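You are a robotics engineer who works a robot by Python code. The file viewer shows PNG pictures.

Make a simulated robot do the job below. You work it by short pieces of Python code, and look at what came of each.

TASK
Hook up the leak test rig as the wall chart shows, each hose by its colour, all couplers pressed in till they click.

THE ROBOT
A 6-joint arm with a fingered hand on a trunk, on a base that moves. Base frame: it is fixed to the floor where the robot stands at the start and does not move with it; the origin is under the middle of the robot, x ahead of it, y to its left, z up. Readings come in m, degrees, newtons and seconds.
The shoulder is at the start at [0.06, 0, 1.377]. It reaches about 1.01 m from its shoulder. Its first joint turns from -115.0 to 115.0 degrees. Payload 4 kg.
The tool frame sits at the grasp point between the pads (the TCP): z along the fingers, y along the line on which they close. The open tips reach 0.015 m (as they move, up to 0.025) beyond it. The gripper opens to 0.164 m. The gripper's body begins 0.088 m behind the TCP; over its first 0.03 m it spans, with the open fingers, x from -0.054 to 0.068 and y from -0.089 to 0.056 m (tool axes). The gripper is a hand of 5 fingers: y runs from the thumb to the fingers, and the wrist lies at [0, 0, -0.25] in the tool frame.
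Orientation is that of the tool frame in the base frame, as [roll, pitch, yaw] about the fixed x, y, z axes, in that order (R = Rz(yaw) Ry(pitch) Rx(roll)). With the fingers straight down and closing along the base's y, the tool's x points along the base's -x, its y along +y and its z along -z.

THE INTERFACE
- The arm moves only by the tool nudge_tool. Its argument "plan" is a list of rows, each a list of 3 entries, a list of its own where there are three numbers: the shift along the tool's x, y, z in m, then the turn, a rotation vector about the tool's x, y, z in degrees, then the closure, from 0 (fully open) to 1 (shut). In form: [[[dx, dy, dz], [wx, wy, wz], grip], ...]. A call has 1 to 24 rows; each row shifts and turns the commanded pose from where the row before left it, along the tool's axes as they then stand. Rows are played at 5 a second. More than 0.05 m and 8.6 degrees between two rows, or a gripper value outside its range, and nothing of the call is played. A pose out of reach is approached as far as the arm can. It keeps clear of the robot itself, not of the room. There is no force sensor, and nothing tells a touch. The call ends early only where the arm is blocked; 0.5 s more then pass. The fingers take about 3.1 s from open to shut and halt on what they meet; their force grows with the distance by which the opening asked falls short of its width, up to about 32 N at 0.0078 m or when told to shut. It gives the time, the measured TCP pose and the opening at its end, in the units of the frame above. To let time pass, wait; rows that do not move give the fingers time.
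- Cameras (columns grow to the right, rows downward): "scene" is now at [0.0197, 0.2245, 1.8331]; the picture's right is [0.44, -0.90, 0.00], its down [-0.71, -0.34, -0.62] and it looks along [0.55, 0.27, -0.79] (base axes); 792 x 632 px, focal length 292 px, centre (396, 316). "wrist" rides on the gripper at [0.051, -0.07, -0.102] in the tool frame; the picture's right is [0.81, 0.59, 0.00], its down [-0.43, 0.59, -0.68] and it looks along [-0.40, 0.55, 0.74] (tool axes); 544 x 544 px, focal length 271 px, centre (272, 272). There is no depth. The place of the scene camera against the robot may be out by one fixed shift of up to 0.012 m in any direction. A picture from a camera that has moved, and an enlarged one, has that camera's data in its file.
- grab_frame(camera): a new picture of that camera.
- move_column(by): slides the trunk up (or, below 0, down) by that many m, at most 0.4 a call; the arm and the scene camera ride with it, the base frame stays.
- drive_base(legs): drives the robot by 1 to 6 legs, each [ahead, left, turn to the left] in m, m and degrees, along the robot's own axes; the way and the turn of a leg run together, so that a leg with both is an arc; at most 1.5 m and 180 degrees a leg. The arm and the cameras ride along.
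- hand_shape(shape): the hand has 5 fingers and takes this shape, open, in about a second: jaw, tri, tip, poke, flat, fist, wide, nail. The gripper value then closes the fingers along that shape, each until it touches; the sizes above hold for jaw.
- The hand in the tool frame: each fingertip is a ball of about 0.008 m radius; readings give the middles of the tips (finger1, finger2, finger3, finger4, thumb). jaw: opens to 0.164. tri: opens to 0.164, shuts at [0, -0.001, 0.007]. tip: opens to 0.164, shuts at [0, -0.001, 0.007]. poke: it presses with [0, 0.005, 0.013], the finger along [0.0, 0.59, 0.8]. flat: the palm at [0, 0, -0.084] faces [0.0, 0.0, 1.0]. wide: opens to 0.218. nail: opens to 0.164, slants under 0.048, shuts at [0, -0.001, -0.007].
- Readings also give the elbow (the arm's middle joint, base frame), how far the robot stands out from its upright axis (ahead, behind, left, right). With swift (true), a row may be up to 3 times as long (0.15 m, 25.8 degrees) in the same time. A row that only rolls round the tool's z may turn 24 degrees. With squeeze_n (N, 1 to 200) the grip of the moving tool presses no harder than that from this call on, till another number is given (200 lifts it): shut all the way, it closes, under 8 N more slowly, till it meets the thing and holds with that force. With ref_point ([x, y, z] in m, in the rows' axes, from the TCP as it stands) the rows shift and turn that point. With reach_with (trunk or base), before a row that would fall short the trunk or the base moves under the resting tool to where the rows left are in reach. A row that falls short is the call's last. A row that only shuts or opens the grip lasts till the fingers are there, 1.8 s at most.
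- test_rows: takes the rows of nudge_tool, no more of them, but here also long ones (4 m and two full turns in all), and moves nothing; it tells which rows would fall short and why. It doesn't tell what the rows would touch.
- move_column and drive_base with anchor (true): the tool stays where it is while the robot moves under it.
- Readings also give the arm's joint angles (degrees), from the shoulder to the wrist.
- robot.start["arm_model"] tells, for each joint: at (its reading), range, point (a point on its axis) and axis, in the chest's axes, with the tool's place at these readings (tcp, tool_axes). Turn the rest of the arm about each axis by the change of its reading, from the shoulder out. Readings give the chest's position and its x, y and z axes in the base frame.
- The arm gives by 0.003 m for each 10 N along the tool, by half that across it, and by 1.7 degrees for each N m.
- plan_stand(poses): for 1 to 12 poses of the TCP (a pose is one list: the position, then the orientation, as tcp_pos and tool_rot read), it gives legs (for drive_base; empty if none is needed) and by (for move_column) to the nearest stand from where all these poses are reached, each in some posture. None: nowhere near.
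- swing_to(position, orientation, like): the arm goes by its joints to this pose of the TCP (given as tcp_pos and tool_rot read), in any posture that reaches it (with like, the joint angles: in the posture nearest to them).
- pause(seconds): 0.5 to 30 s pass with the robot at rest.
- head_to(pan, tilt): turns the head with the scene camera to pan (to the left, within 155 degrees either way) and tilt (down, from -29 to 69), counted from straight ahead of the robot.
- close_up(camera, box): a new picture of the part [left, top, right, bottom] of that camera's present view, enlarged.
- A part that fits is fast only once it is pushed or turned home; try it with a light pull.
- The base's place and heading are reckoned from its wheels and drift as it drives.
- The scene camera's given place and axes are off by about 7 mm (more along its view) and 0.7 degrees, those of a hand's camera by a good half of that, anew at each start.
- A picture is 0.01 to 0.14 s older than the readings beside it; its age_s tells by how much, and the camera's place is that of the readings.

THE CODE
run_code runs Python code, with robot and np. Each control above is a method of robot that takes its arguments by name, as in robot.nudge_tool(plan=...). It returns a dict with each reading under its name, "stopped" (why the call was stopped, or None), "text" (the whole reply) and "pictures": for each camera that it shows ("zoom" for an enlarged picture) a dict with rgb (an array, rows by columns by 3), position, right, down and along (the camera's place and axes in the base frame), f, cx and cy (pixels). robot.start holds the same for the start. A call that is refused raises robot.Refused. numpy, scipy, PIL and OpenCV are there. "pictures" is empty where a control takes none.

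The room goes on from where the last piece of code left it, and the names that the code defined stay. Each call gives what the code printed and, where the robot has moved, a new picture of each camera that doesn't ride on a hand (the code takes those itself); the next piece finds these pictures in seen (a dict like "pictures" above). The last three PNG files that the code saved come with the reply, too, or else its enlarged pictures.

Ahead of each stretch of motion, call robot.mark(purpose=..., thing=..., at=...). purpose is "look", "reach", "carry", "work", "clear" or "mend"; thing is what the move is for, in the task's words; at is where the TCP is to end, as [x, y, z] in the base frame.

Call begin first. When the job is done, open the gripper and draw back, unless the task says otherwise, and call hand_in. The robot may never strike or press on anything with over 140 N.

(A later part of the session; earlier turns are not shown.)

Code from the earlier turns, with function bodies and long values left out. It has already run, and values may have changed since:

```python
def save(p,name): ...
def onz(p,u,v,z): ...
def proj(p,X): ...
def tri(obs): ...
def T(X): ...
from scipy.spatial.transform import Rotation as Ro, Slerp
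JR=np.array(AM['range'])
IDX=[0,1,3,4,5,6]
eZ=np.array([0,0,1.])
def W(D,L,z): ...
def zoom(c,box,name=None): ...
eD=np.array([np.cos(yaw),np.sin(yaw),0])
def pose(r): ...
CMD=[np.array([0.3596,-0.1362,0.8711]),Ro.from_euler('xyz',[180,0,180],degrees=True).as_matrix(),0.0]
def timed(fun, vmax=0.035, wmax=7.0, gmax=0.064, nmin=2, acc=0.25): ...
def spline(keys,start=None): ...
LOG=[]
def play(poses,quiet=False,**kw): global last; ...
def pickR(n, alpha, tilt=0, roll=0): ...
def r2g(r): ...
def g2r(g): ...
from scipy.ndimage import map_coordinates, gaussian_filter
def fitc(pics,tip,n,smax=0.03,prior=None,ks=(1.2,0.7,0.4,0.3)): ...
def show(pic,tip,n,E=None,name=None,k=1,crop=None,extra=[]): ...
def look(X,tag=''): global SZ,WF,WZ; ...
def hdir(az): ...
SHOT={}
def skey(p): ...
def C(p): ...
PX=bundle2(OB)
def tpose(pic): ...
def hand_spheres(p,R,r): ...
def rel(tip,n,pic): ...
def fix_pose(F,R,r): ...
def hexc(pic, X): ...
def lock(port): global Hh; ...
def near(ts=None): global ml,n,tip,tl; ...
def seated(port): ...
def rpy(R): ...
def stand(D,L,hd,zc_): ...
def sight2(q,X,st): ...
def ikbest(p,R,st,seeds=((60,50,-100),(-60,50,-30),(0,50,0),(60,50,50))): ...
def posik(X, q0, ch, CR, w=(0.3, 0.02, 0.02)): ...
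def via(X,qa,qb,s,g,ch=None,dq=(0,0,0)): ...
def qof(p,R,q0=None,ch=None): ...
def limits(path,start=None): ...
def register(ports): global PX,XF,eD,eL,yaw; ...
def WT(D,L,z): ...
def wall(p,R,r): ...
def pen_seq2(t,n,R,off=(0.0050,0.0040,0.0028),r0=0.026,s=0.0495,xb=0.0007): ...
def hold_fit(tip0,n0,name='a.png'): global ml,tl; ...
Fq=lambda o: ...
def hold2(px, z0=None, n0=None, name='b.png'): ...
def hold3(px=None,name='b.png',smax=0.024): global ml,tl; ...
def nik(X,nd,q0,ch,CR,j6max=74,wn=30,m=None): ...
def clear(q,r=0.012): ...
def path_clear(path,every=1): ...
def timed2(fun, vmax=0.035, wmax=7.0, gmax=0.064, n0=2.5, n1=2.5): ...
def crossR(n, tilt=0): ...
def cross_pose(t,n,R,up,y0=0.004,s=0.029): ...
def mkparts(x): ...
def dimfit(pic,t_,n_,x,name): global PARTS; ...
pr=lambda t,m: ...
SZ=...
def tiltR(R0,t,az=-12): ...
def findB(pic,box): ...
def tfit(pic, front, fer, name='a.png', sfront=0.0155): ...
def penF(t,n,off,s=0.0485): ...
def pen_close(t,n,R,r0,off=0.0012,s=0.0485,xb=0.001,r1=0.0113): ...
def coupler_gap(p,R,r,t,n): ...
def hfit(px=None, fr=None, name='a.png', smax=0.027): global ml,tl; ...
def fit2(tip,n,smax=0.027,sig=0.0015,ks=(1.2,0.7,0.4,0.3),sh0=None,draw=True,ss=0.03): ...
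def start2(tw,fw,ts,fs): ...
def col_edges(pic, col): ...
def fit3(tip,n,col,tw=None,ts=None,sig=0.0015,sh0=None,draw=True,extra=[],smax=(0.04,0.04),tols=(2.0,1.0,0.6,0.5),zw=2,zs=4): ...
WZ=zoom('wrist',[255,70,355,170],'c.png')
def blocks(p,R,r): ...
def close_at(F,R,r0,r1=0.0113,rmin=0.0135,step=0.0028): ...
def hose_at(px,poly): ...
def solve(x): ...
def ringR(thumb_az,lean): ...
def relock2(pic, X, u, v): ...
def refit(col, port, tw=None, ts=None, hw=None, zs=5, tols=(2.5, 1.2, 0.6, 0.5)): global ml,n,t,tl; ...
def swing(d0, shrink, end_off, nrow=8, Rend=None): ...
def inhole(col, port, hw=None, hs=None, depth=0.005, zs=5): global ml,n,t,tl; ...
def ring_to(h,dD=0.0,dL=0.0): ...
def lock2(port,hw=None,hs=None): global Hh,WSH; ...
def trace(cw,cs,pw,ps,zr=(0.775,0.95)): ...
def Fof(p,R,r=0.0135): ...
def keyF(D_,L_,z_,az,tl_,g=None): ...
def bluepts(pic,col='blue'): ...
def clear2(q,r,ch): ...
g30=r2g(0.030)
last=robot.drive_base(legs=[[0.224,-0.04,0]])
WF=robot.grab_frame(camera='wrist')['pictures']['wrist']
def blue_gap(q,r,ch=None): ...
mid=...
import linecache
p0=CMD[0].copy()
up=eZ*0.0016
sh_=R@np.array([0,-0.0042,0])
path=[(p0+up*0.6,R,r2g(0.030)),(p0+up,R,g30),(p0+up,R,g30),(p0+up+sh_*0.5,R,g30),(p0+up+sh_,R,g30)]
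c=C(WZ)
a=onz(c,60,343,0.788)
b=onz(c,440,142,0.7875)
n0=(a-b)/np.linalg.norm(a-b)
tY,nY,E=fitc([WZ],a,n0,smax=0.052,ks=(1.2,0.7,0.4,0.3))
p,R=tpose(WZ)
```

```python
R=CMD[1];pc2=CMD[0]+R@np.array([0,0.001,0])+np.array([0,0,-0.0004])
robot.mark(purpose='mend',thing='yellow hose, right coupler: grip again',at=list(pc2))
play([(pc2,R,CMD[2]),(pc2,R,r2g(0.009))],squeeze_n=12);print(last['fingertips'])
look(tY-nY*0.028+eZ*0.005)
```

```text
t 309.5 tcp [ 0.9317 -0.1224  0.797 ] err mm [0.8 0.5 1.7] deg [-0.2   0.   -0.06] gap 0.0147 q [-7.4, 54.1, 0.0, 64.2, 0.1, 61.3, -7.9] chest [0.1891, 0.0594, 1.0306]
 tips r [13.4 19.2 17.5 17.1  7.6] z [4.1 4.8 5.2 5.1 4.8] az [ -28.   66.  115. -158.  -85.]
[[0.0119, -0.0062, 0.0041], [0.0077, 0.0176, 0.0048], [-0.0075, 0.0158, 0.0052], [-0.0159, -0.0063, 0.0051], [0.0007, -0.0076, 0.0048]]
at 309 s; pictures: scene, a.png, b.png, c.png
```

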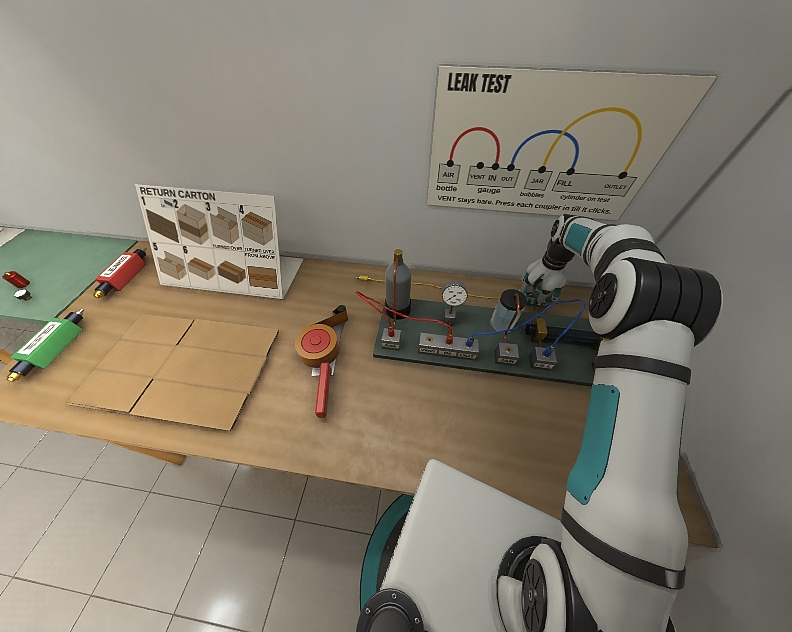

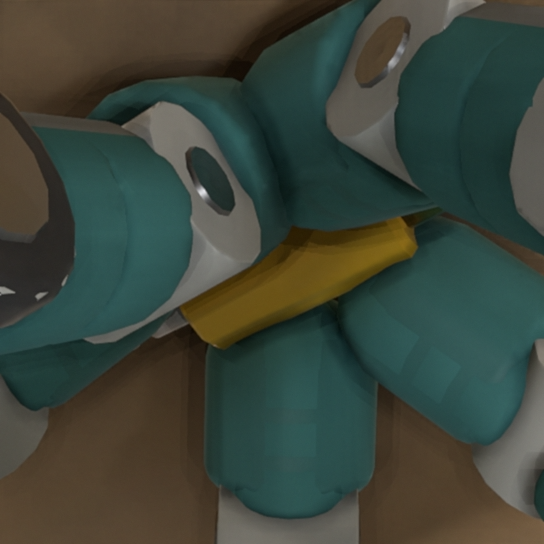

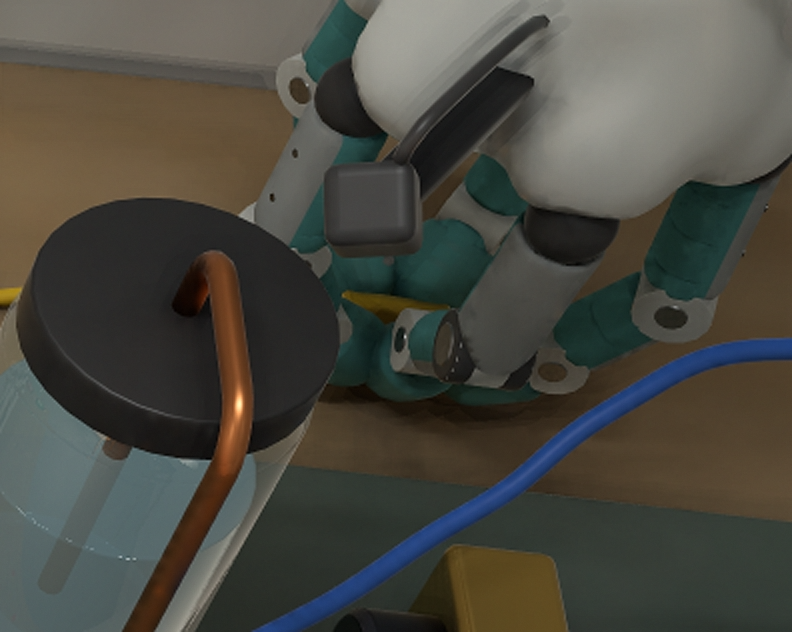

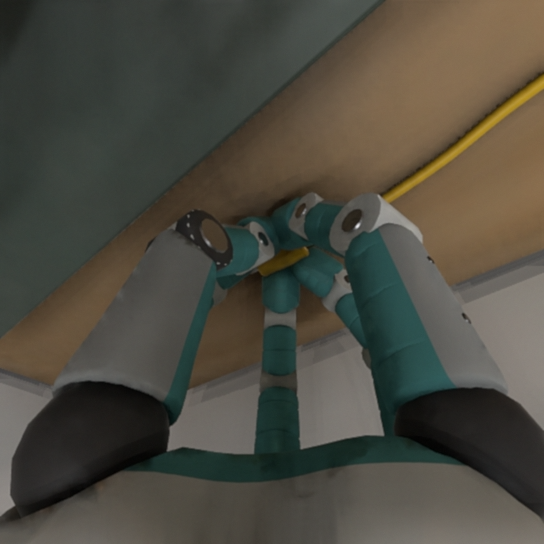

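```python
SHOT.pop(skey(WZ),None);SHOT.pop(skey(SZ),None)
p,R=tpose(WZ);print(T(p))
mid=p+R@np.array([0.0003,0.0045,0]);mid[2]=0.7877
show(WZ,mid+nY*0.0285,nY,None,'a.png',2);show(SZ,mid+nY*0.0285,nY,None,'b.png',3,(250,210,550,450))
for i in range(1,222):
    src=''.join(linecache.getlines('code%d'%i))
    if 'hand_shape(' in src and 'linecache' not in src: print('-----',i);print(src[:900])
print([(round(r['time_s']),r['shape']) for r in LOG if r['shape']!='jaw'])
```

```text
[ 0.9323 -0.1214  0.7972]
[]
at 309 s; pictures: a.png, b.png
```

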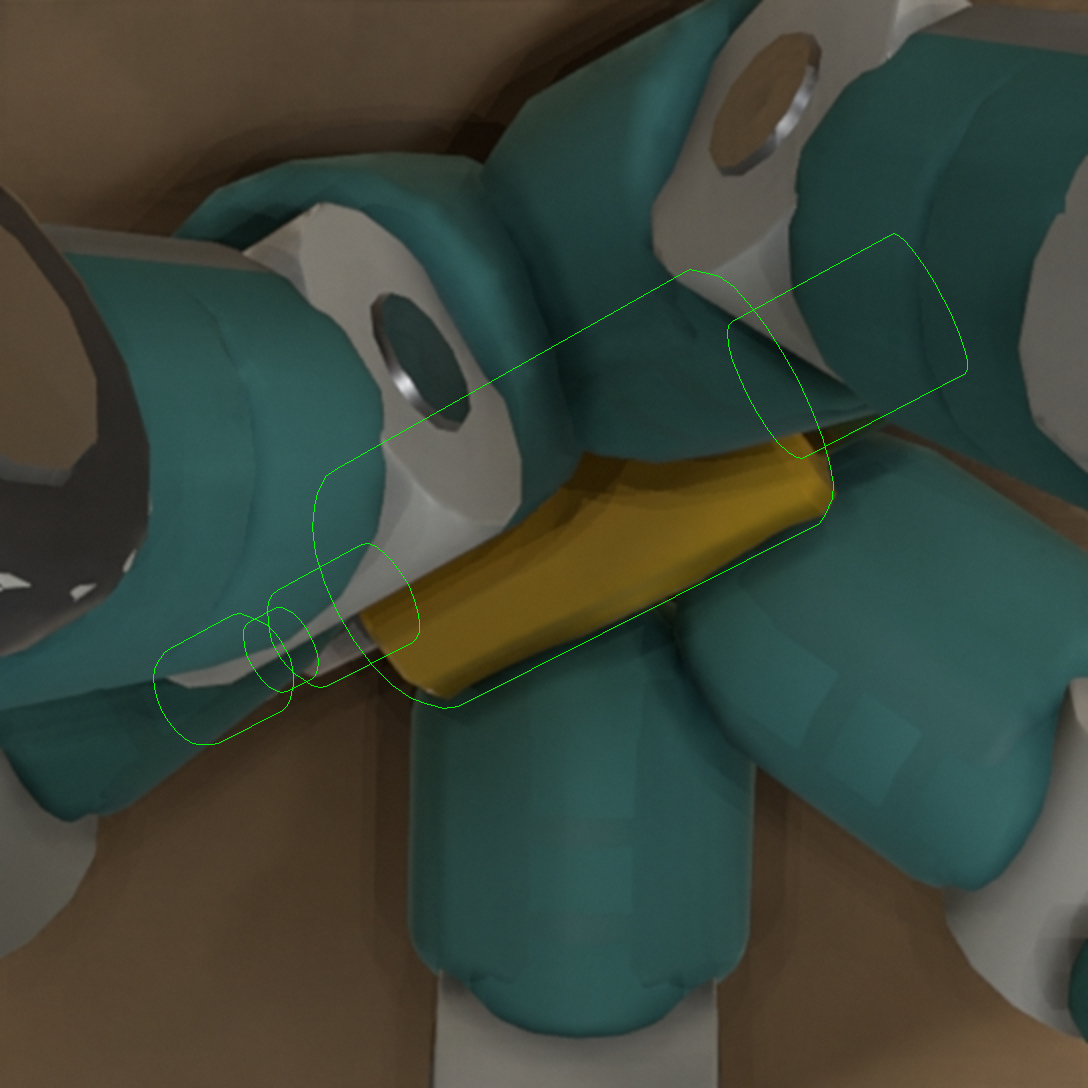

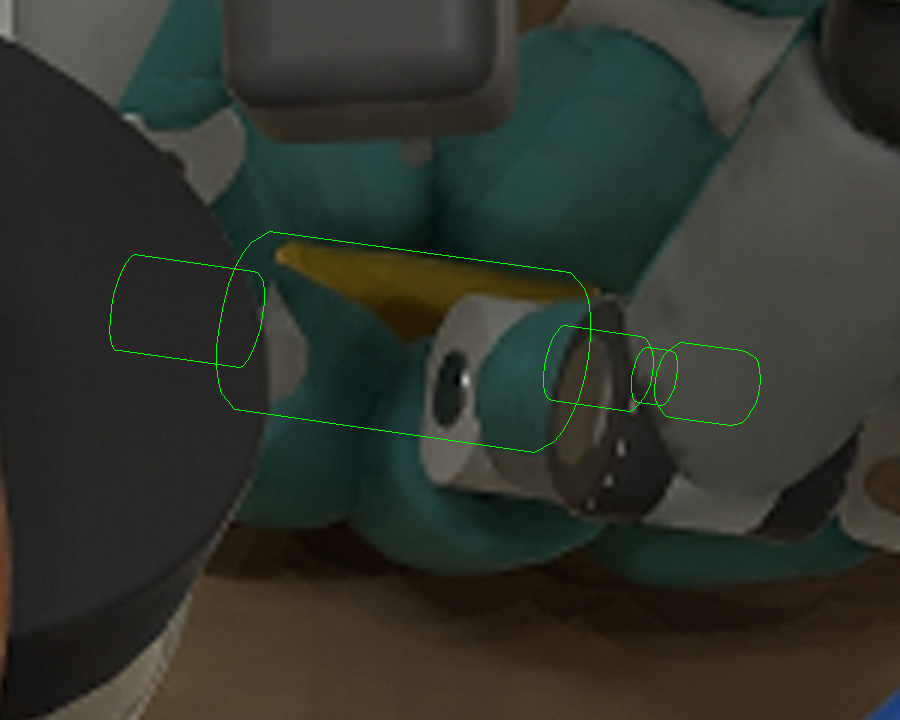

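```python
R=CMD[1];p0=CMD[0].copy();g=CMD[2]
path=[(p0-eZ*d_,R,g) for d_ in (0.0015,0.003,0.004)]
robot.mark(purpose='mend',thing='yellow hose, right coupler: grip lower',at=list(path[-1][0]))
play(path);print(last['fingertips'])
ft=np.array(last['fingertips']);print('tips z',np.round(last['tcp_pos'][2]-ft[:,2],4),'sep',(ft[1,1]+ft[2,1])/2-ft[4,1])
look(tY-nY*0.028+eZ*0.005)
SHOT.pop(skey(WZ),None);p,R_=tpose(WZ);print(T(p))
```

```text
t 310.6 tcp [ 0.9325 -0.1237  0.7969] err mm [ 1.5 -0.9  5.6] deg [-0.2   0.1   0.04] gap 0.0146 q [-7.3, 54.5, 0.0, 63.7, 0.3, 61.5, -8.0] chest [0.1895, 0.0591, 1.0315]
 tips r [12.7 18.5 17.9 17.3  8. ] z [4.  4.9 4.8 4.4 4.9] az [ -32.   65.  117. -159.  -93.]
[[0.0107, -0.0068, 0.004], [0.0077, 0.0168, 0.0049], [-0.0081, 0.016, 0.0048], [-0.0162, -0.0061, 0.0044], [-0.0004, -0.008, 0.0049]]
tips z [0.7929 0.792  0.7921 0.7925 0.792 ] sep 0.024399999999999998
[ 0.9331 -0.1221  0.7966]
at 311 s; pictures: scene, a.png, b.png, c.png
```

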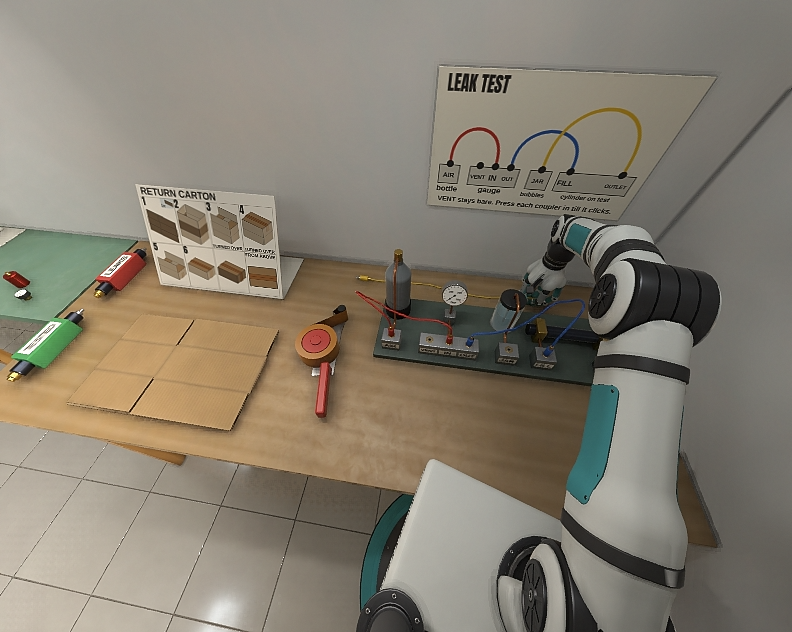

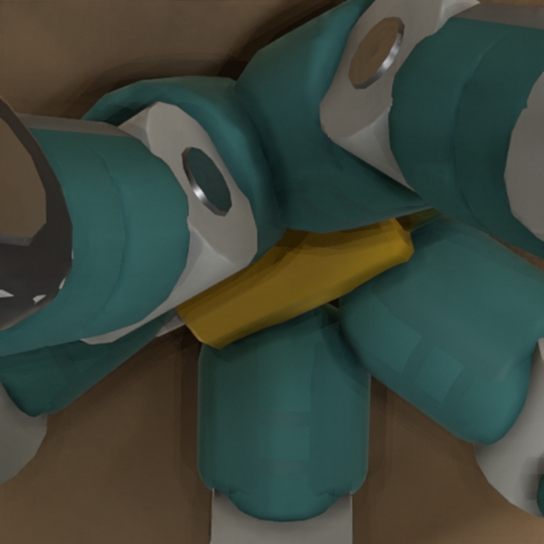

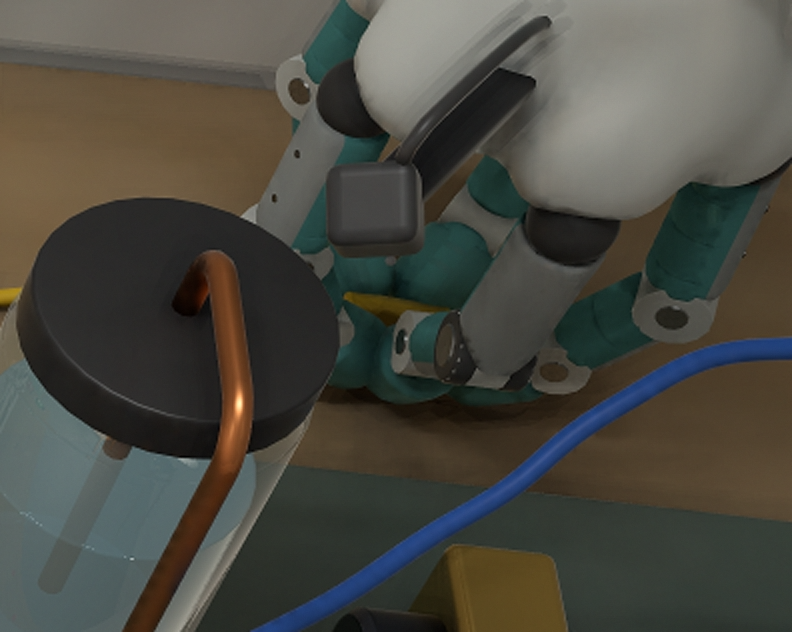

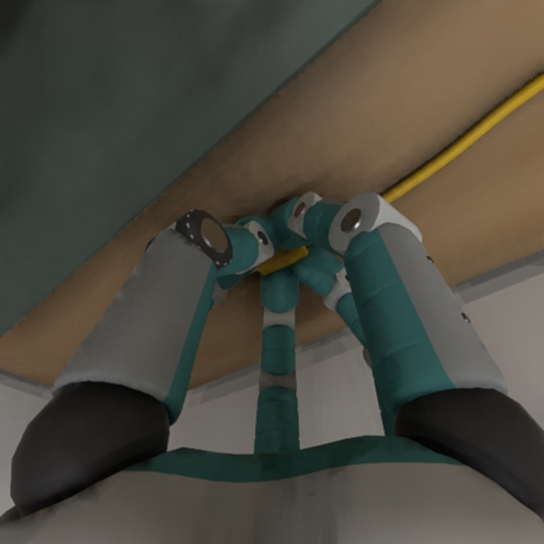

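```python
R=CMD[1];p0=CMD[0].copy();g=CMD[2]
path=timed(spline([(p0+W(0.001,-0.003,0.040),R,g)]),vmax=0.008)
robot.mark(purpose='carry',thing='yellow hose over the rig to the front of the table',at=list(path[-1][0]))
play(path);print(last['fingertips'])
look(CMD[0]+CMD[1]@np.array([0,0.003,0.008]))
```

```text
t 312.7 tcp [ 0.9348 -0.1251  0.8298] err mm [ 2.8  0.7 -1.5] deg [ 0.1  -0.   -0.06] gap 0.0148 q [-7.2, 52.4, 0.0, 62.2, 0.0, 65.3, -8.0] chest [0.1895, 0.0605, 1.0309]
 tips r [14.3 20.  17.4 14.9  6.5] z [5.2 5.4 4.7 4.  5. ] az [ -32.   55.  123. -164.  -96.]
[[0.0121, -0.0076, 0.0052], [0.0116, 0.0163, 0.0054], [-0.0094, 0.0146, 0.0047], [-0.0143, -0.0042, 0.004], [-0.0007, -0.0065, 0.005]]
at 313 s; pictures: scene, a.png, b.png, c.png
```

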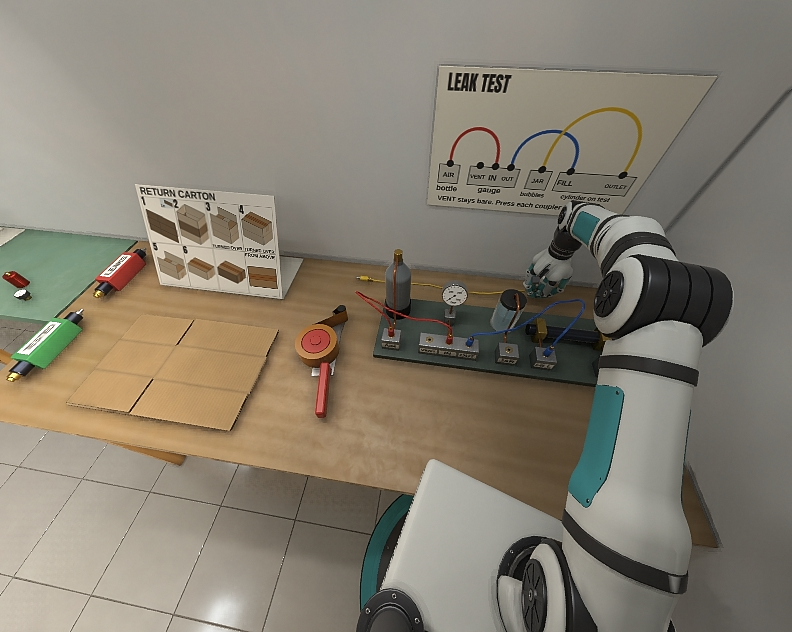

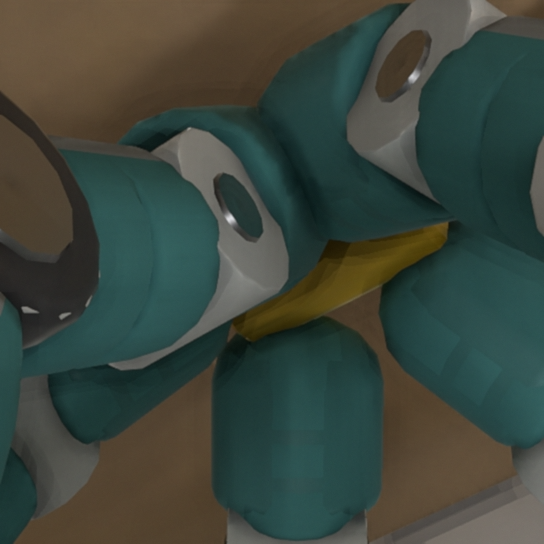

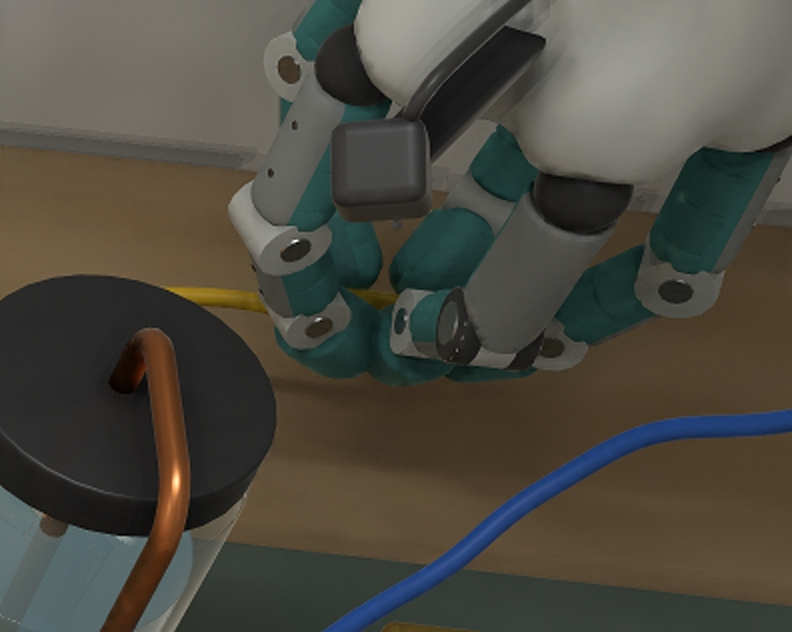

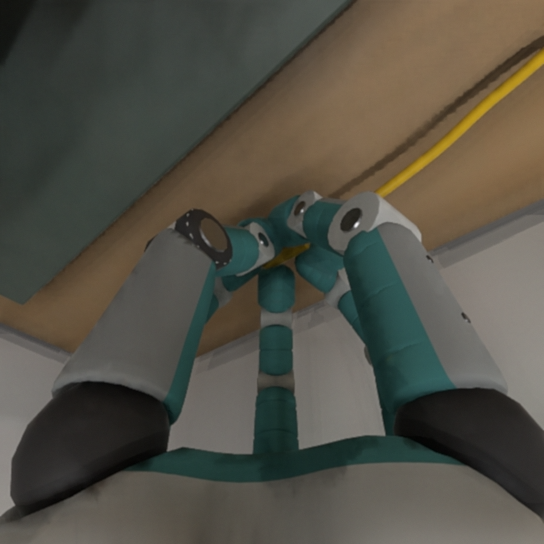

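```python
def yawR(R0,a): return Ro.from_rotvec(eZ*np.radians(a)).as_matrix()@R0
R0=CMD[1].copy();g=CMD[2];CMD[0]=pose(last)[0].copy()
keys=[(W(0.93,-0.20,0.862),yawR(R0,-5),g),(W(0.885,-0.272,0.895),yawR(R0,-25),g),(W(0.78,-0.292,0.90),yawR(R0,-52),g),(W(0.66,-0.282,0.885),yawR(R0,-64),g),(W(0.595,-0.268,0.838),yawR(R0,-66),g),(W(0.585,-0.264,0.812),yawR(R0,-66),g)]
path=timed2(spline(keys),vmax=0.027,wmax=5,n0=3,n1=4);limits(path);print(np.round(path_clear(path)))
q=None;o=[];o2=[]
for k in path: q=qof(k[0],k[1],q);o.append(blue_gap(q,0.014));o2.append(min(blocks(k[0],k[1],0.014).values()))
print(o,min(o2));print(JR)
```

```text
rows 25 0.026 4.9
least clearance mm {'bottle': 301, 'gauge': 157, 'jar': 21, 'cyl': 32, 'AIR': 360, 'IN': 231, 'pipe': 70, 'back': 44, 'right': 55}
[ 21.  16.   0. 126.   0.  38.  30.]
[55, 52, 49, 48, 49, 51, 53, 57, 59, 57, 55, 52, 49, 46, 44, 46, 55, 66, 75, 84, 94, 103, 106, 107, 106] 31.9
[[-112.  112.]
 [ -18.  155.]
 [   0.    0.]
 [   2.  147.]
 [-164.  164.]
 [ -81.   81.]
 [-172.  172.]]
at 313 s; pictures: none, as the robot has not moved
```

```python
keys[-1]=(W(0.585,-0.264,0.8015),yawR(R0,-66),g)
path=timed2(spline(keys),vmax=0.029,wmax=5.6,n0=3,n1=4);limits(path)
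robot.mark(purpose='carry',thing='yellow hose over the rig to the front of the table',at=list(path[-1][0]))
play(path);print(last['fingertips'])
look(CMD[0]+CMD[1]@np.array([0,0.003,0.008]))
S=robot.grab_frame(camera='scene')['pictures']['scene'];z2=zoom('scene',[420,250,680,457],'b.png')
```

```text
rows 24 0.028 5.36
t 318.0 tcp [ 0.5853 -0.2664  0.8052] err mm [ 0.3 -2.4  3.7] deg [-0.1   0.   -0.06] gap 0.0135 q [20.9, 17.1, 0.0, 126.2, 0.0, 36.6, 29.8] chest [0.1886, 0.0595, 1.0313]
 tips r [12.  12.6 12.6 12.6  2.7] z [ 2.5  2.5  1.2  3.3 -0.6] az [ -34.   56.  128. -165.  107.]
[[0.0099, -0.0067, 0.0025], [0.007, 0.0105, 0.0025], [-0.0077, 0.01, 0.0012], [-0.0122, -0.0033, 0.0033], [-0.0008, 0.0026, -0.0006]]
at 319 s; pictures: scene, a.png, c.png, b.png
```

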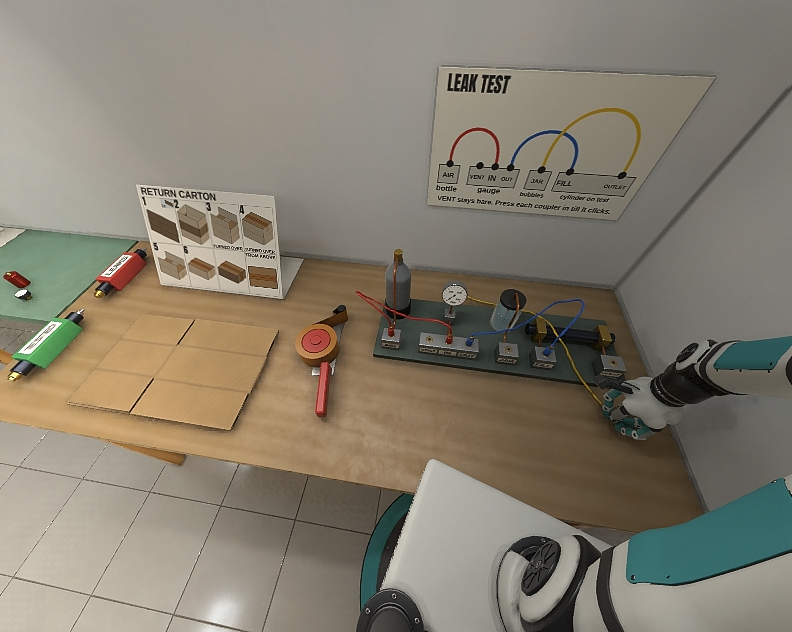

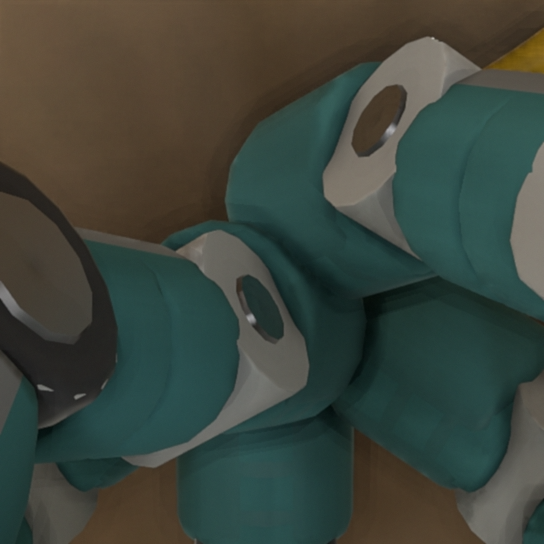

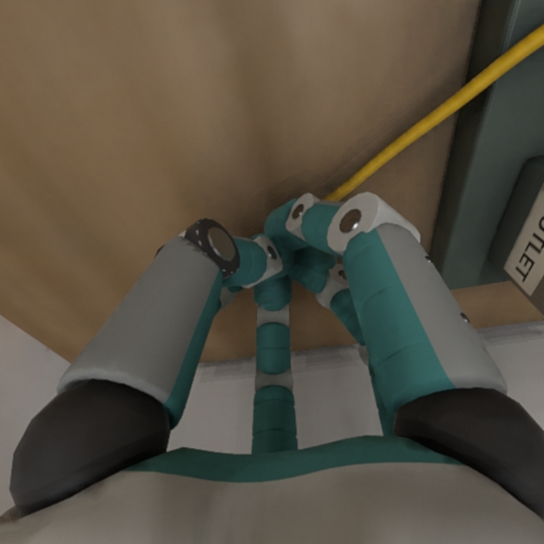

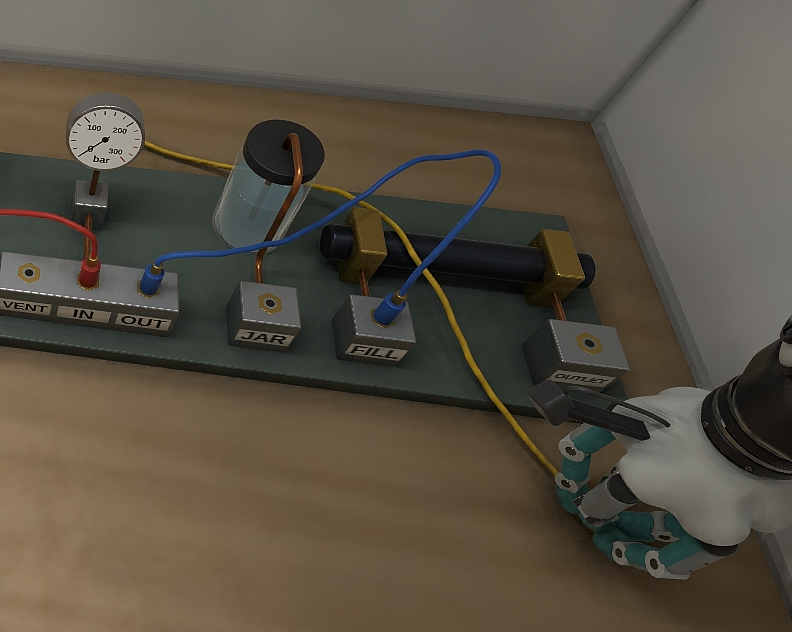

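```python
SHOT.pop(skey(WF),None)
pw=[(325,202),(345,189),(370,170),(400,145),(430,123),(460,100),(490,75),(520,52),(544,33),(600,-10)]
PY=trace(C(WF),C(z2),pw,[(553,472),(540,457),(525,438),(510,419),(497,400),(484,382),(473,365),(464,343)],zr=(0.775,0.86))
c=C(z2)
for px,z_ in [((400,232),0.842),((418,262),0.838),((440,295),0.825),((455,325),0.818),((365,200),0.83),((320,186),0.80),((225,166),0.785),((150,146),0.783)]: print(px,T(onz(c,*px,z_)))
print('board edge',T(onz(c,440,388,0.793)),T(onz(c,500,400,0.793)))
```

```text
(553, 472) [ 0.6207 -0.2512  0.7835] 0.1
(540, 457) [ 0.6334 -0.2458  0.781 ] 0.2
(525, 438) [ 0.6454 -0.2341  0.787 ] 0.1
(510, 419) [ 0.6594 -0.2246  0.7895] 0.2
(497, 400) [ 0.669  -0.2109  0.801 ] 0.4
(484, 382) [ 0.6801 -0.1999  0.808 ] 0.4
(473, 365) [ 0.7021 -0.2014  0.796 ] 18.9
(464, 343) [ 0.736  -0.2106  0.775 ] 58.8
(400, 232) [ 0.7993 -0.1391  0.842 ]
(418, 262) [ 0.7719 -0.1512  0.838 ]
(440, 295) [ 0.7494 -0.1708  0.825 ]
(455, 325) [ 0.7255 -0.1815  0.818 ]
(365, 200) [ 0.8415 -0.1199  0.83  ]
(320, 186) [ 0.8782 -0.0941  0.8   ]
(225, 166) [ 0.9036 -0.0086  0.785 ]
(150, 146) [0.9213 0.066  0.783 ]
board edge [ 0.6777 -0.1713  0.793 ] [ 0.6738 -0.2183  0.793 ]
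at 319 s; pictures: none, as the robot has not moved
```

```python
for F in [(0.675,-0.205,0.804),(0.685,-0.198,0.804),(0.695,-0.194,0.806)]:
  for az in (-150,-165,180):
    for tl_ in (15,25):
        R=pickR(hdir(az),-90,tl_);o=[]
        for r in (0.023,0.0135):
            P=fix_pose(W(*F),R,r);q=qof(P,R,[15,30,0,100,0,70,-40]);b=blocks(P,R,r);Sx=hand_spheres(P,R,r);onb=Sx[(Sx[:,:3]@eD)+Sx[:,3]*0.5>0.672];o.append((b['FILLb'],b['OUTLb'],round(((onb[:,2]-onb[:,3]).min()-0.793)*1000,1),blue_gap(q,r),clear(q,r)['cyl']))
        print(F,az,tl_,np.round(q[IDX]),o)
```

```text
(0.675, -0.205, 0.804) -150 15 [  3.  27. 110. -14.  53. -40.] [(16.1, 0.5, np.float64(2.5), 25, 36), (16.4, -5.9, np.float64(2.3), 17, 34)]
(0.675, -0.205, 0.804) -150 25 [ -1.  32. 105. -20.  63. -33.] [(12.3, -3.3, np.float64(2.5), -6, 30), (12.2, -6.7, np.float64(2.2), -14, 27)]
(0.675, -0.205, 0.804) -165 15 [  4.  28. 108. -10.  56. -29.] [(21.6, 11.7, np.float64(2.5), 29, 41), (23.7, 5.7, np.float64(2.3), 22, 37)]
(0.675, -0.205, 0.804) -165 25 [  1.  34. 101. -14.  67. -24.] [(20.2, 8.1, np.float64(2.5), 2, 34), (21.4, -0.1, np.float64(2.2), -4, 29)]
(0.675, -0.205, 0.804) 180 15 [  5.  29. 107.  -7.  58. -18.] [(29.9, 1.2, np.float64(2.5), 33, 48), (28.3, 4.2, np.float64(2.3), 29, 44)]
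(0.675, -0.205, 0.804) 180 25 [  4.  36.  99.  -9.  70. -15.] [(27.7, 1.2, np.float64(2.5), 16, 40), (23.3, 4.2, np.float64(2.2), 13, 34)]
(0.685, -0.198, 0.804) -150 15 [  2.  28. 109. -14.  54. -39.] [(9.1, -7.6, np.float64(2.5), 14, 27), (9.6, -3.7, np.float64(2.3), 6, 24)]
(0.685, -0.198, 0.804) -150 25 [ -2.  33. 103. -19.  64. -33.] [(5.4, -6.4, np.float64(2.5), -17, 20), (5.2, 0.1, np.float64(2.2), -25, 18)]
(0.685, -0.198, 0.804) -165 15 [  3.  29. 107. -10.  57. -28.] [(14.6, 4.5, np.float64(2.5), 17, 31), (16.7, -2.2, np.float64(2.3), 10, 27)]
(0.685, -0.198, 0.804) -165 25 [  0.  35.  99. -14.  68. -24.] [(13.2, 0.1, np.float64(2.5), -8, 24), (14.4, -2.3, np.float64(2.2), -14, 20)]
(0.685, -0.198, 0.804) 180 15 [  4.  30. 106.  -6.  58. -17.] [(22.3, 8.2, np.float64(2.5), 23, 38), (16.4, 9.0, np.float64(2.3), 17, 34)]
(0.685, -0.198, 0.804) 180 25 [  3.  37.  97.  -8.  70. -15.] [(16.9, 8.2, np.float64(2.5), 6, 30), (12.3, 3.0, np.float64(2.2), 4, 25)]
(0.695, -0.194, 0.806) -150 15 [  1.  29. 107. -13.  55. -38.] [(5.1, -5.9, np.float64(4.5), 5, 18), (6.0, 0.3, np.float64(4.3), -3, 15)]
(0.695, -0.194, 0.806) -150 25 [ -3.  34. 101. -19.  65. -33.] [(1.9, -1.9, np.float64(4.5), -25, 11), (1.2, 4.4, np.float64(4.2), -33, 9)]
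(0.695, -0.194, 0.806) -165 15 [  2.  30. 105. -10.  58. -27.] [(10.6, -2.2, np.float64(4.5), 9, 22), (12.7, -0.5, np.float64(4.3), 2, 18)]
(0.695, -0.194, 0.806) -165 25 [ -0.  36.  98. -14.  69. -24.] [(9.2, -2.1, np.float64(4.5), -15, 15), (10.9, 2.0, np.float64(4.2), -18, 11)]
(0.695, -0.194, 0.806) 180 15 [  3.  31. 104.  -6.  59. -16.] [(13.4, 10.0, np.float64(4.5), 14, 29), (8.3, 3.6, np.float64(4.3), 9, 24)]
(0.695, -0.194, 0.806) 180 25 [  2.  37.  95.  -8.  71. -14.] [(9.6, 5.5, np.float64(4.5), 0, 22), (7.2, 2.2, np.float64(4.2), -1, 17)]
at 319 s; pictures: none, as the robot has not moved
```

```python
R0=CMD[1].copy();p0=CMD[0].copy();g=CMD[2];g23=r2g(0.023)
Rt=pickR(hdir(-170),-90,15);hv=fix_pose(W(0.682,-0.198,0.836),Rt,0.023)
keys=[(p0+eZ*0.010,R0,r2g(0.015)),(p0+W(0.008,0.008,0.036),yawR(R0,10),g23),(W(0.635,-0.218,0.862),pickR(hdir(160),-90,6),g23),(hv,Rt,g23)]
path=timed2(spline(keys),vmax=0.02,wmax=7.0,gmax=0.06,n0=2,n1=3);limits(path);print(np.round(path_clear(path)))
q=None;o=[];o2=[]
for k in path: q=qof(k[0],k[1],q);o.append(blue_gap(q,g2r(k[2])));o2.append(min(blocks(k[0],k[1],g2r(k[2])).values()))
print(min(o),min(o2))
robot.mark(purpose='reach',thing='yellow hose behind the first coupler',at=list(hv))
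play(path,squeeze_n=7)
WF=robot.grab_frame(camera='wrist')['pictures']['wrist'];save(WF,'c.png')
S=robot.grab_frame(camera='scene')['pictures']['scene'];u,v=proj(C(S),W(0.68,-0.2,0.81));z2=zoom('scene',[u-50,v-40,u+50,v+40],'b.png')
```

```text
rows 16 0.017 6.71
least clearance mm {'bottle': 404, 'gauge': 254, 'jar': 136, 'cyl': 49, 'AIR': 415, 'IN': 267, 'pipe': 141, 'back': 250, 'right': 79}
[  4.  25.   0. 108.  -9.  61. -25.]
20 15.9
t 322.2 tcp [ 0.6653 -0.2016  0.8507] err mm [-0.9  0.   3.1] deg [-0.1   0.04  0.14] gap 0.0298 q [4.0, 23.9, 0.0, 108.7, -8.5, 60.4, -25.2] chest [0.1888, 0.0587, 1.0311]
 tips r [23.3 22.4 22.7 22.4 23.2] z [6.8 6.6 7.2 8.  5.8] az [ -18.   55.  128. -161.  -90.]
at 322 s; pictures: scene, c.png, b.png
```

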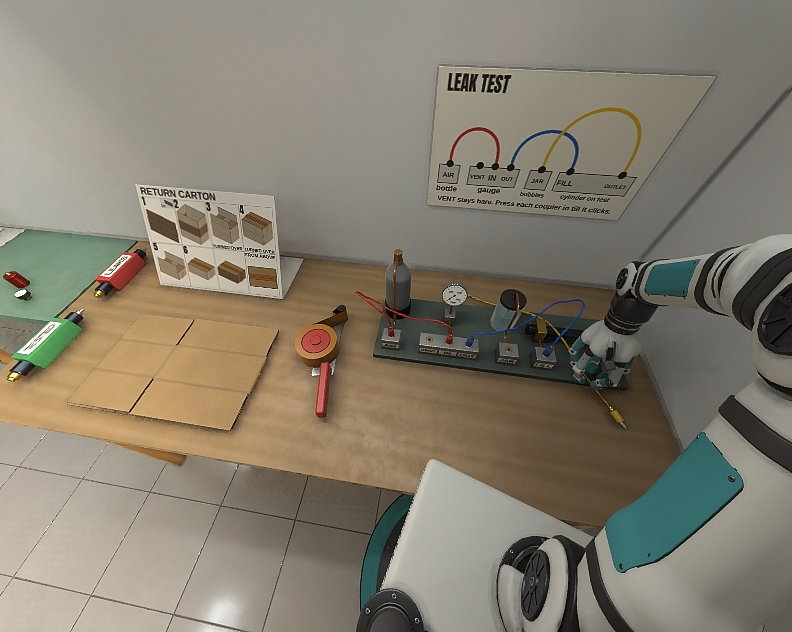

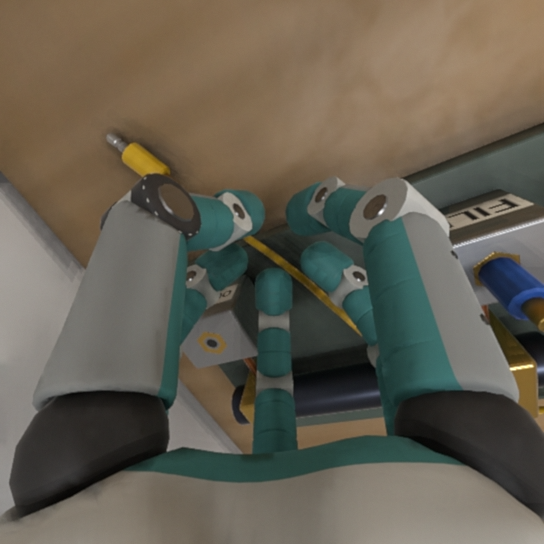

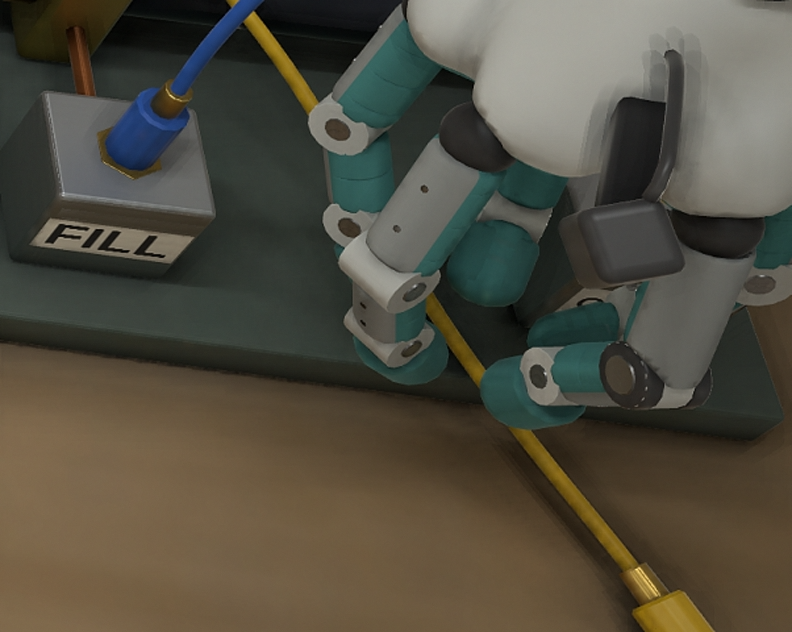

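```python
SHOT.pop(skey(WF),None);SHOT.pop(skey(z2),None)
zw=zoom('wrist',[190,205,370,385],'a.png');zc_=zoom('wrist',[85,105,185,205],'c.png')
cw=C(zw);print('OUTLET pred',proj(cw,PX['OUTLET']))
def ymask(pic):
    g=gaussian_filter(np.asarray(pic['rgb']).astype(float),(0.8,0.8,0))+2;return (np.minimum(g[...,0],g[...,1]*1.25)-g[...,2])/g.sum(2)
def centre(pic,pts,w=14,th=0.26):
    v=ymask(pic);pts=np.array(pts,float);out=[]
    for i,P in enumerate(pts):
        e=pts[min(i+1,len(pts)-1)]-pts[max(i-1,0)];e/=np.linalg.norm(e);nn=np.array([-e[1],e[0]]);o=np.arange(-w,w+.01,0.1);Q=P+np.outer(o,nn)-.5
        k=map_coordinates(v,[Q[:,1],Q[:,0]],order=1)>th
        out.append(np.r_[P+nn*(o[k].min()+o[k].max())/2,o[k].max()-o[k].min()] if k.any() else [np.nan]*3)
    return np.array(out)
k=544/180;pw=centre(zw,[((x-190)*k,(y-205)*k) for x,y in [(250,242),(265,252),(280,262),(295,273),(310,286),(325,299),(340,313),(352,326)]],w=22);print(pw.round(1))
ps=centre(z2,[(620,553),(590,515),(560,477),(535,445),(475,370),(457,345),(440,318),(305,95),(285,65),(262,35)]);print(ps.round(1))
```

```text
OUTLET pred [ 52.30589113 419.50284535]
[[184.3 107.4  21.5]
 [229.6 137.7  20.8]
 [273.5 170.1  21.4]
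 [317.7 205.1  20.9]
 [364.5 242.6  20.3]
 [408.5 283.5  20.3]
 [455.4 324.3  20.5]
 [490.8 364.5   8.4]]
[[619.8 553.2  19. ]
 [589.1 515.7  18.7]
 [558.5 478.2  19.3]
 [532.8 446.8  19.5]
 [475.1 369.9  16.5]
 [457.  345.   16.4]
 [439.8 318.1  15.3]
 [304.7  95.2  15.5]
 [285.2  64.9  16.8]
 [262.6  34.6  18. ]]
at 322 s; pictures: a.png, c.png
```

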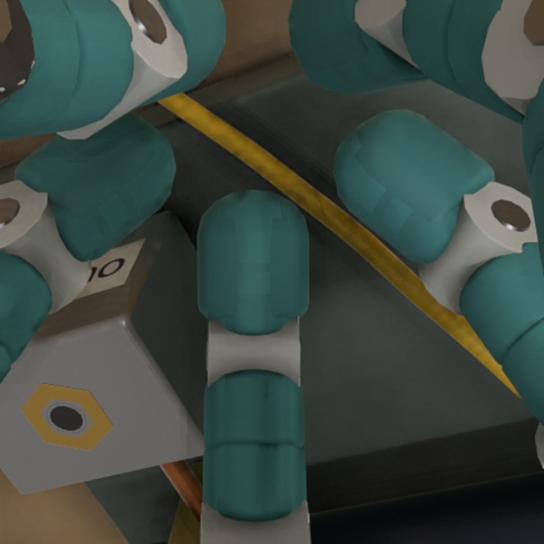

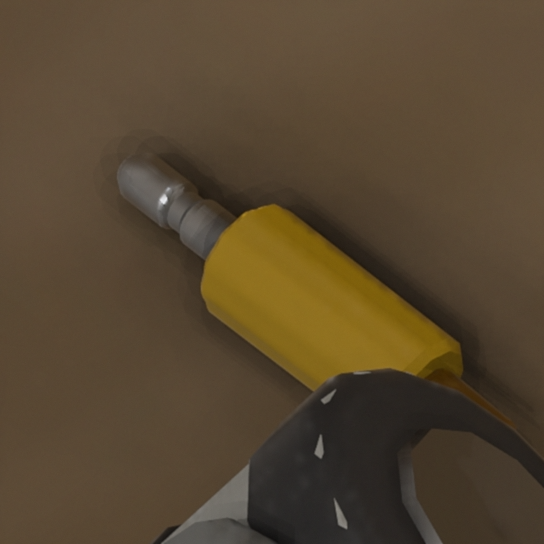

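```python
print(relock2(zw,PX['OUTLET'],66,417.5));cw,cs=C(zw),C(z2)
u,v=proj(C(S),W(0.585,-0.265,0.788));zs_=zoom('scene',[u-25,v-20,u+25,v+20],'b.png')
c=C(zc_);a=onz(c,122,165,0.788);b=onz(c,440,375,0.788);n0=(a-b)/np.linalg.norm(a-b)
t1,n1,E=fitc([zc_],a,n0,smax=0.036);print('wrist',T(t1),T(n1),'ferrule end',T(t1-n1*0.052))
show(zs_,t1,n1,None,'b.png',1)
P=[(160,92)]+[tuple(x[:2]) for x in pw[:7]]+[(505,374),(530,400)]
PY=trace(cw,cs,P,[tuple(x[:2]) for x in ps[3:]],zr=(0.78,0.86))
print('widths mm',[round(w_*((X-cw['position'])@cw['along'])/cw['f']*1000,2) for X,w_ in zip(PY[1:4],pw[1:4,2])])
print('wrist cam',T(cw['position']),'scene',T(cs['position']))
for x in pw[:7]: print([T(onz(cw,*x[:2],z_)).round(4).tolist() for z_ in (0.80,0.81)])
```

```text
[-2.8  0.3 -0.7]
wrist [ 0.5663 -0.2968  0.7759] [-0.8768 -0.4809 -0.0042] ferrule end [ 0.6119 -0.2718  0.7761]
(np.float64(532.7684328461625), np.float64(446.7727402623943)) [ 0.6564 -0.2507  0.78  ] 52.2
(np.float64(475.11827534590265), np.float64(369.9077452301959)) [ 0.6694 -0.2259  0.801 ] 0.3
(np.float64(456.99999999999994), np.float64(345.0)) [ 0.6758 -0.2204  0.804 ] 0.4
(np.float64(439.7863843887654), np.float64(318.12987829163063)) [ 0.682  -0.2145  0.8085] 0.5
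(np.float64(304.7015556593469), np.float64(95.18284139447124)) [ 0.7498 -0.1796  0.8245] 7.3
(np.float64(285.16256342551475), np.float64(64.88349621171443)) [ 0.7728 -0.1851  0.808 ] 30.8
(np.float64(262.5555244529043), np.float64(34.574097919440035)) [ 0.7994 -0.1915  0.7875] 48.2
widths mm [np.float64(4.66), np.float64(4.75), np.float64(4.55)]
wrist cam [ 0.6139 -0.1615  0.9648] scene [0.2927 0.2023 1.479 ]
[[0.665, -0.2292, 0.8], [0.6619, -0.225, 0.81]]
[[0.6755, -0.2228, 0.8], [0.6718, -0.2191, 0.81]]
[[0.6866, -0.2168, 0.8], [0.6822, -0.2134, 0.81]]
[[0.6987, -0.2108, 0.8], [0.6936, -0.2078, 0.81]]
[[0.7121, -0.2043, 0.8], [0.7061, -0.2017, 0.81]]
[[0.7266, -0.1986, 0.8], [0.7198, -0.1963, 0.81]]
[[0.7419, -0.1919, 0.8], [0.7342, -0.1901, 0.81]]
at 322 s; pictures: b.png
```

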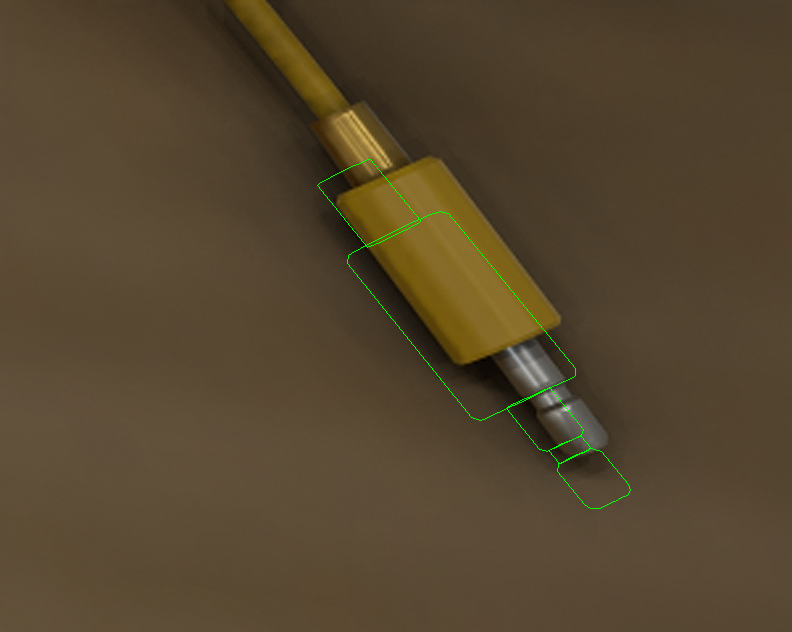

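```python
c=C(zc_);X,e=tri([(c,122,163),(C(zs_),597,446)]);print(T(X),e)
X2,e=tri([(c,228,252),(C(zs_),513,345)]);print(T(X2),e)
print(T(onz(c,122,163,0.788)),T(onz(C(zs_),597,446,0.788)),'ferrule end',T(onz(C(zs_),336,112,0.788)))
print(np.round(c['position']-cw['position'],4))
for px in [(589,515.7),(558.5,478),(532.8,446.8)]: print([T(onz(cs,*px,z_)).round(4).tolist() for z_ in (0.787,0.795)])
```

```text
[ 0.5689 -0.2871  0.7899] [array([-0.2,  0.1]), array([-0.2,  0. ])]
[ 0.5822 -0.28    0.7907] [array([ 5.7, -2.5]), array([ 6. , -0.2])]
[ 0.5685 -0.2884  0.788 ] [ 0.5697 -0.2885  0.788 ] ferrule end [ 0.6161 -0.2652  0.788 ]
[0. 0. 0.]
[[0.6318, -0.2575, 0.787], [0.6279, -0.2521, 0.795]]
[[0.6432, -0.2514, 0.787], [0.6391, -0.2462, 0.795]]
[[0.6527, -0.2462, 0.787], [0.6486, -0.241, 0.795]]
at 322 s; pictures: none, as the robot has not moved
```

```python
HY=np.array([W(*x) for x in [(0.6161,-0.2652,0.788),(0.6425,-0.2505,0.789),(0.6694,-0.2262,0.799),(0.682,-0.215,0.8062),(0.694,-0.208,0.810),(0.705,-0.2012,0.8132),(0.717,-0.1952,0.8165),(0.7498,-0.181,0.823),(0.80,-0.145,0.842)]])
def hose_at(D_): return np.array([np.interp(D_,HY@eD,HY[:,i]) for i in range(3)])
HD=np.array([hose_at(d_) for d_ in np.arange(0.62,0.79,0.002)])
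res=[]
for D_ in (0.685,0.692,0.70,0.708,0.716):
  for az in (-150,-160,-170,180,170):
    for tl_ in (12,18):
      for ro in (-10,-5,0,5,10):
        R=pickR(hdir(az),-90,tl_,ro);F=hose_at(D_)-eZ*0.0072;F[2]=max(F[2],0.8035);o=[]
        for r in (0.023,0.017,0.0135):
            P=fix_pose(F,R,r);b=blocks(P,R,r);Sx=hand_spheres(P,R,r);onb=Sx[(Sx[:,:3]@eD)+Sx[:,3]*0.5>0.672];o+=[b['FILLb'],b['OUTLb'],round(((onb[:,2]-onb[:,3]).min()-0.793)*1000+2,1)]
            if r==0.023: hg=(np.linalg.norm(Sx[:,None,:3]-HD[None],axis=2)-Sx[:,3:4]).min()*1000-2.3
        res.append((round(min(o),1),D_,az,tl_,ro,round(hose_at(D_)[2]-F[2],4),round(hg,1),o))
res.sort(key=lambda x:-x[0])
for x in [x for x in res if x[5]>0.006][:14]:
    R=pickR(hdir(x[2]),-90,x[3],x[4]);P=fix_pose(hose_at(x[1])-eZ*0.0072,R,0.0135);q=qof(P,R);print(x[:7],[float(y) for y in x[7]],blue_gap(q,0.0135),np.round(q[IDX]))
```

```text
(3.9, 0.716, 170, 18, 0, np.float64(0.0072), np.float64(-4.0)) [5.8, 4.4, 9.5, 7.8, 3.9, 9.4, 8.5, 4.3, 9.3] 8 [ 4. 35. 96. -3. 66. -8.]
(3.6, 0.716, 170, 12, 0, np.float64(0.0072), np.float64(-4.1)) [3.6, 4.9, 9.5, 6.3, 3.7, 9.5, 6.9, 3.8, 9.4] 10 [  4.  31. 102.  -3.  58.  -9.]
(3.1, 0.716, -160, 18, 10, np.float64(0.0072), np.float64(3.8)) [6.8, 3.1, 7.3, 7.2, 7.2, 7.8, 6.4, 9.4, 8.0] -34 [ -4.  31. 105. -21.  57. -17.]
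(2.8, 0.708, 170, 18, 5, np.float64(0.0072), np.float64(-4.0)) [2.8, 6.2, 6.2, 4.1, 5.2, 6.4, 5.5, 4.5, 6.5] -1 [ 2. 34. 98. -8. 65. -3.]
(2.8, 0.716, 180, 18, 5, np.float64(0.0072), np.float64(1.8)) [2.8, 4.3, 8.4, 3.7, 6.3, 8.6, 4.1, 6.5, 8.7] -14 [  0.  34.  98. -11.  64. -10.]
(2.3, 0.7, 180, 12, 10, np.float64(0.0072), np.float64(1.5)) [8.9, 7.5, 2.8, 7.8, 4.2, 3.4, 8.2, 2.3, 3.6] -5 [  0.  29. 108. -16.  53.  -5.]
(2.2, 0.7, 180, 18, 10, np.float64(0.0072), np.float64(1.6)) [5.3, 5.4, 2.8, 5.5, 2.8, 3.3, 6.9, 2.2, 3.6] -17 [ -1.  33. 103. -16.  61.  -4.]
(1.9, 0.716, 180, 12, 5, np.float64(0.0072), np.float64(-0.1)) [1.9, 2.9, 8.4, 2.6, 5.0, 8.7, 3.4, 5.7, 8.7] -8 [  1.  30. 104. -10.  56. -11.]
(1.8, 0.716, -170, 12, 10, np.float64(0.0072), np.float64(3.2)) [3.5, 4.1, 7.3, 1.8, 6.9, 7.9, 2.4, 8.6, 8.1] -20 [ -2.  29. 107. -18.  52. -12.]
(1.5, 0.716, -170, 18, 5, np.float64(0.0072), np.float64(3.7)) [7.2, 1.5, 8.4, 6.4, 4.2, 8.6, 6.6, 5.2, 8.7] -21 [ -1.  33. 100. -14.  62. -17.]
(1.2, 0.716, -160, 12, 10, np.float64(0.0072), np.float64(2.8)) [6.0, 1.2, 7.3, 8.3, 5.1, 7.9, 9.1, 7.6, 8.1] -18 [ -2.  27. 109. -20.  50. -20.]
(1.1, 0.708, -170, 18, 10, np.float64(0.0072), np.float64(3.0)) [7.2, 1.1, 5.1, 5.3, 3.9, 5.6, 5.5, 5.7, 5.8] -27 [ -2.  32. 103. -19.  59. -11.]
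(1.1, 0.708, 170, 12, 0, np.float64(0.0072), np.float64(-3.7)) [6.1, 2.3, 7.3, 8.0, 2.8, 7.3, 9.2, 1.1, 7.2] 16 [  5.  31. 103.  -3.  58. -10.]
(1.0, 0.716, -150, 18, 10, np.float64(0.0072), np.float64(4.1)) [1.0, 2.0, 7.3, 1.1, 7.1, 7.8, 1.7, 9.8, 8.0] -32 [ -4.  29. 107. -24.  53. -24.]
at 322 s; pictures: none, as the robot has not moved
```

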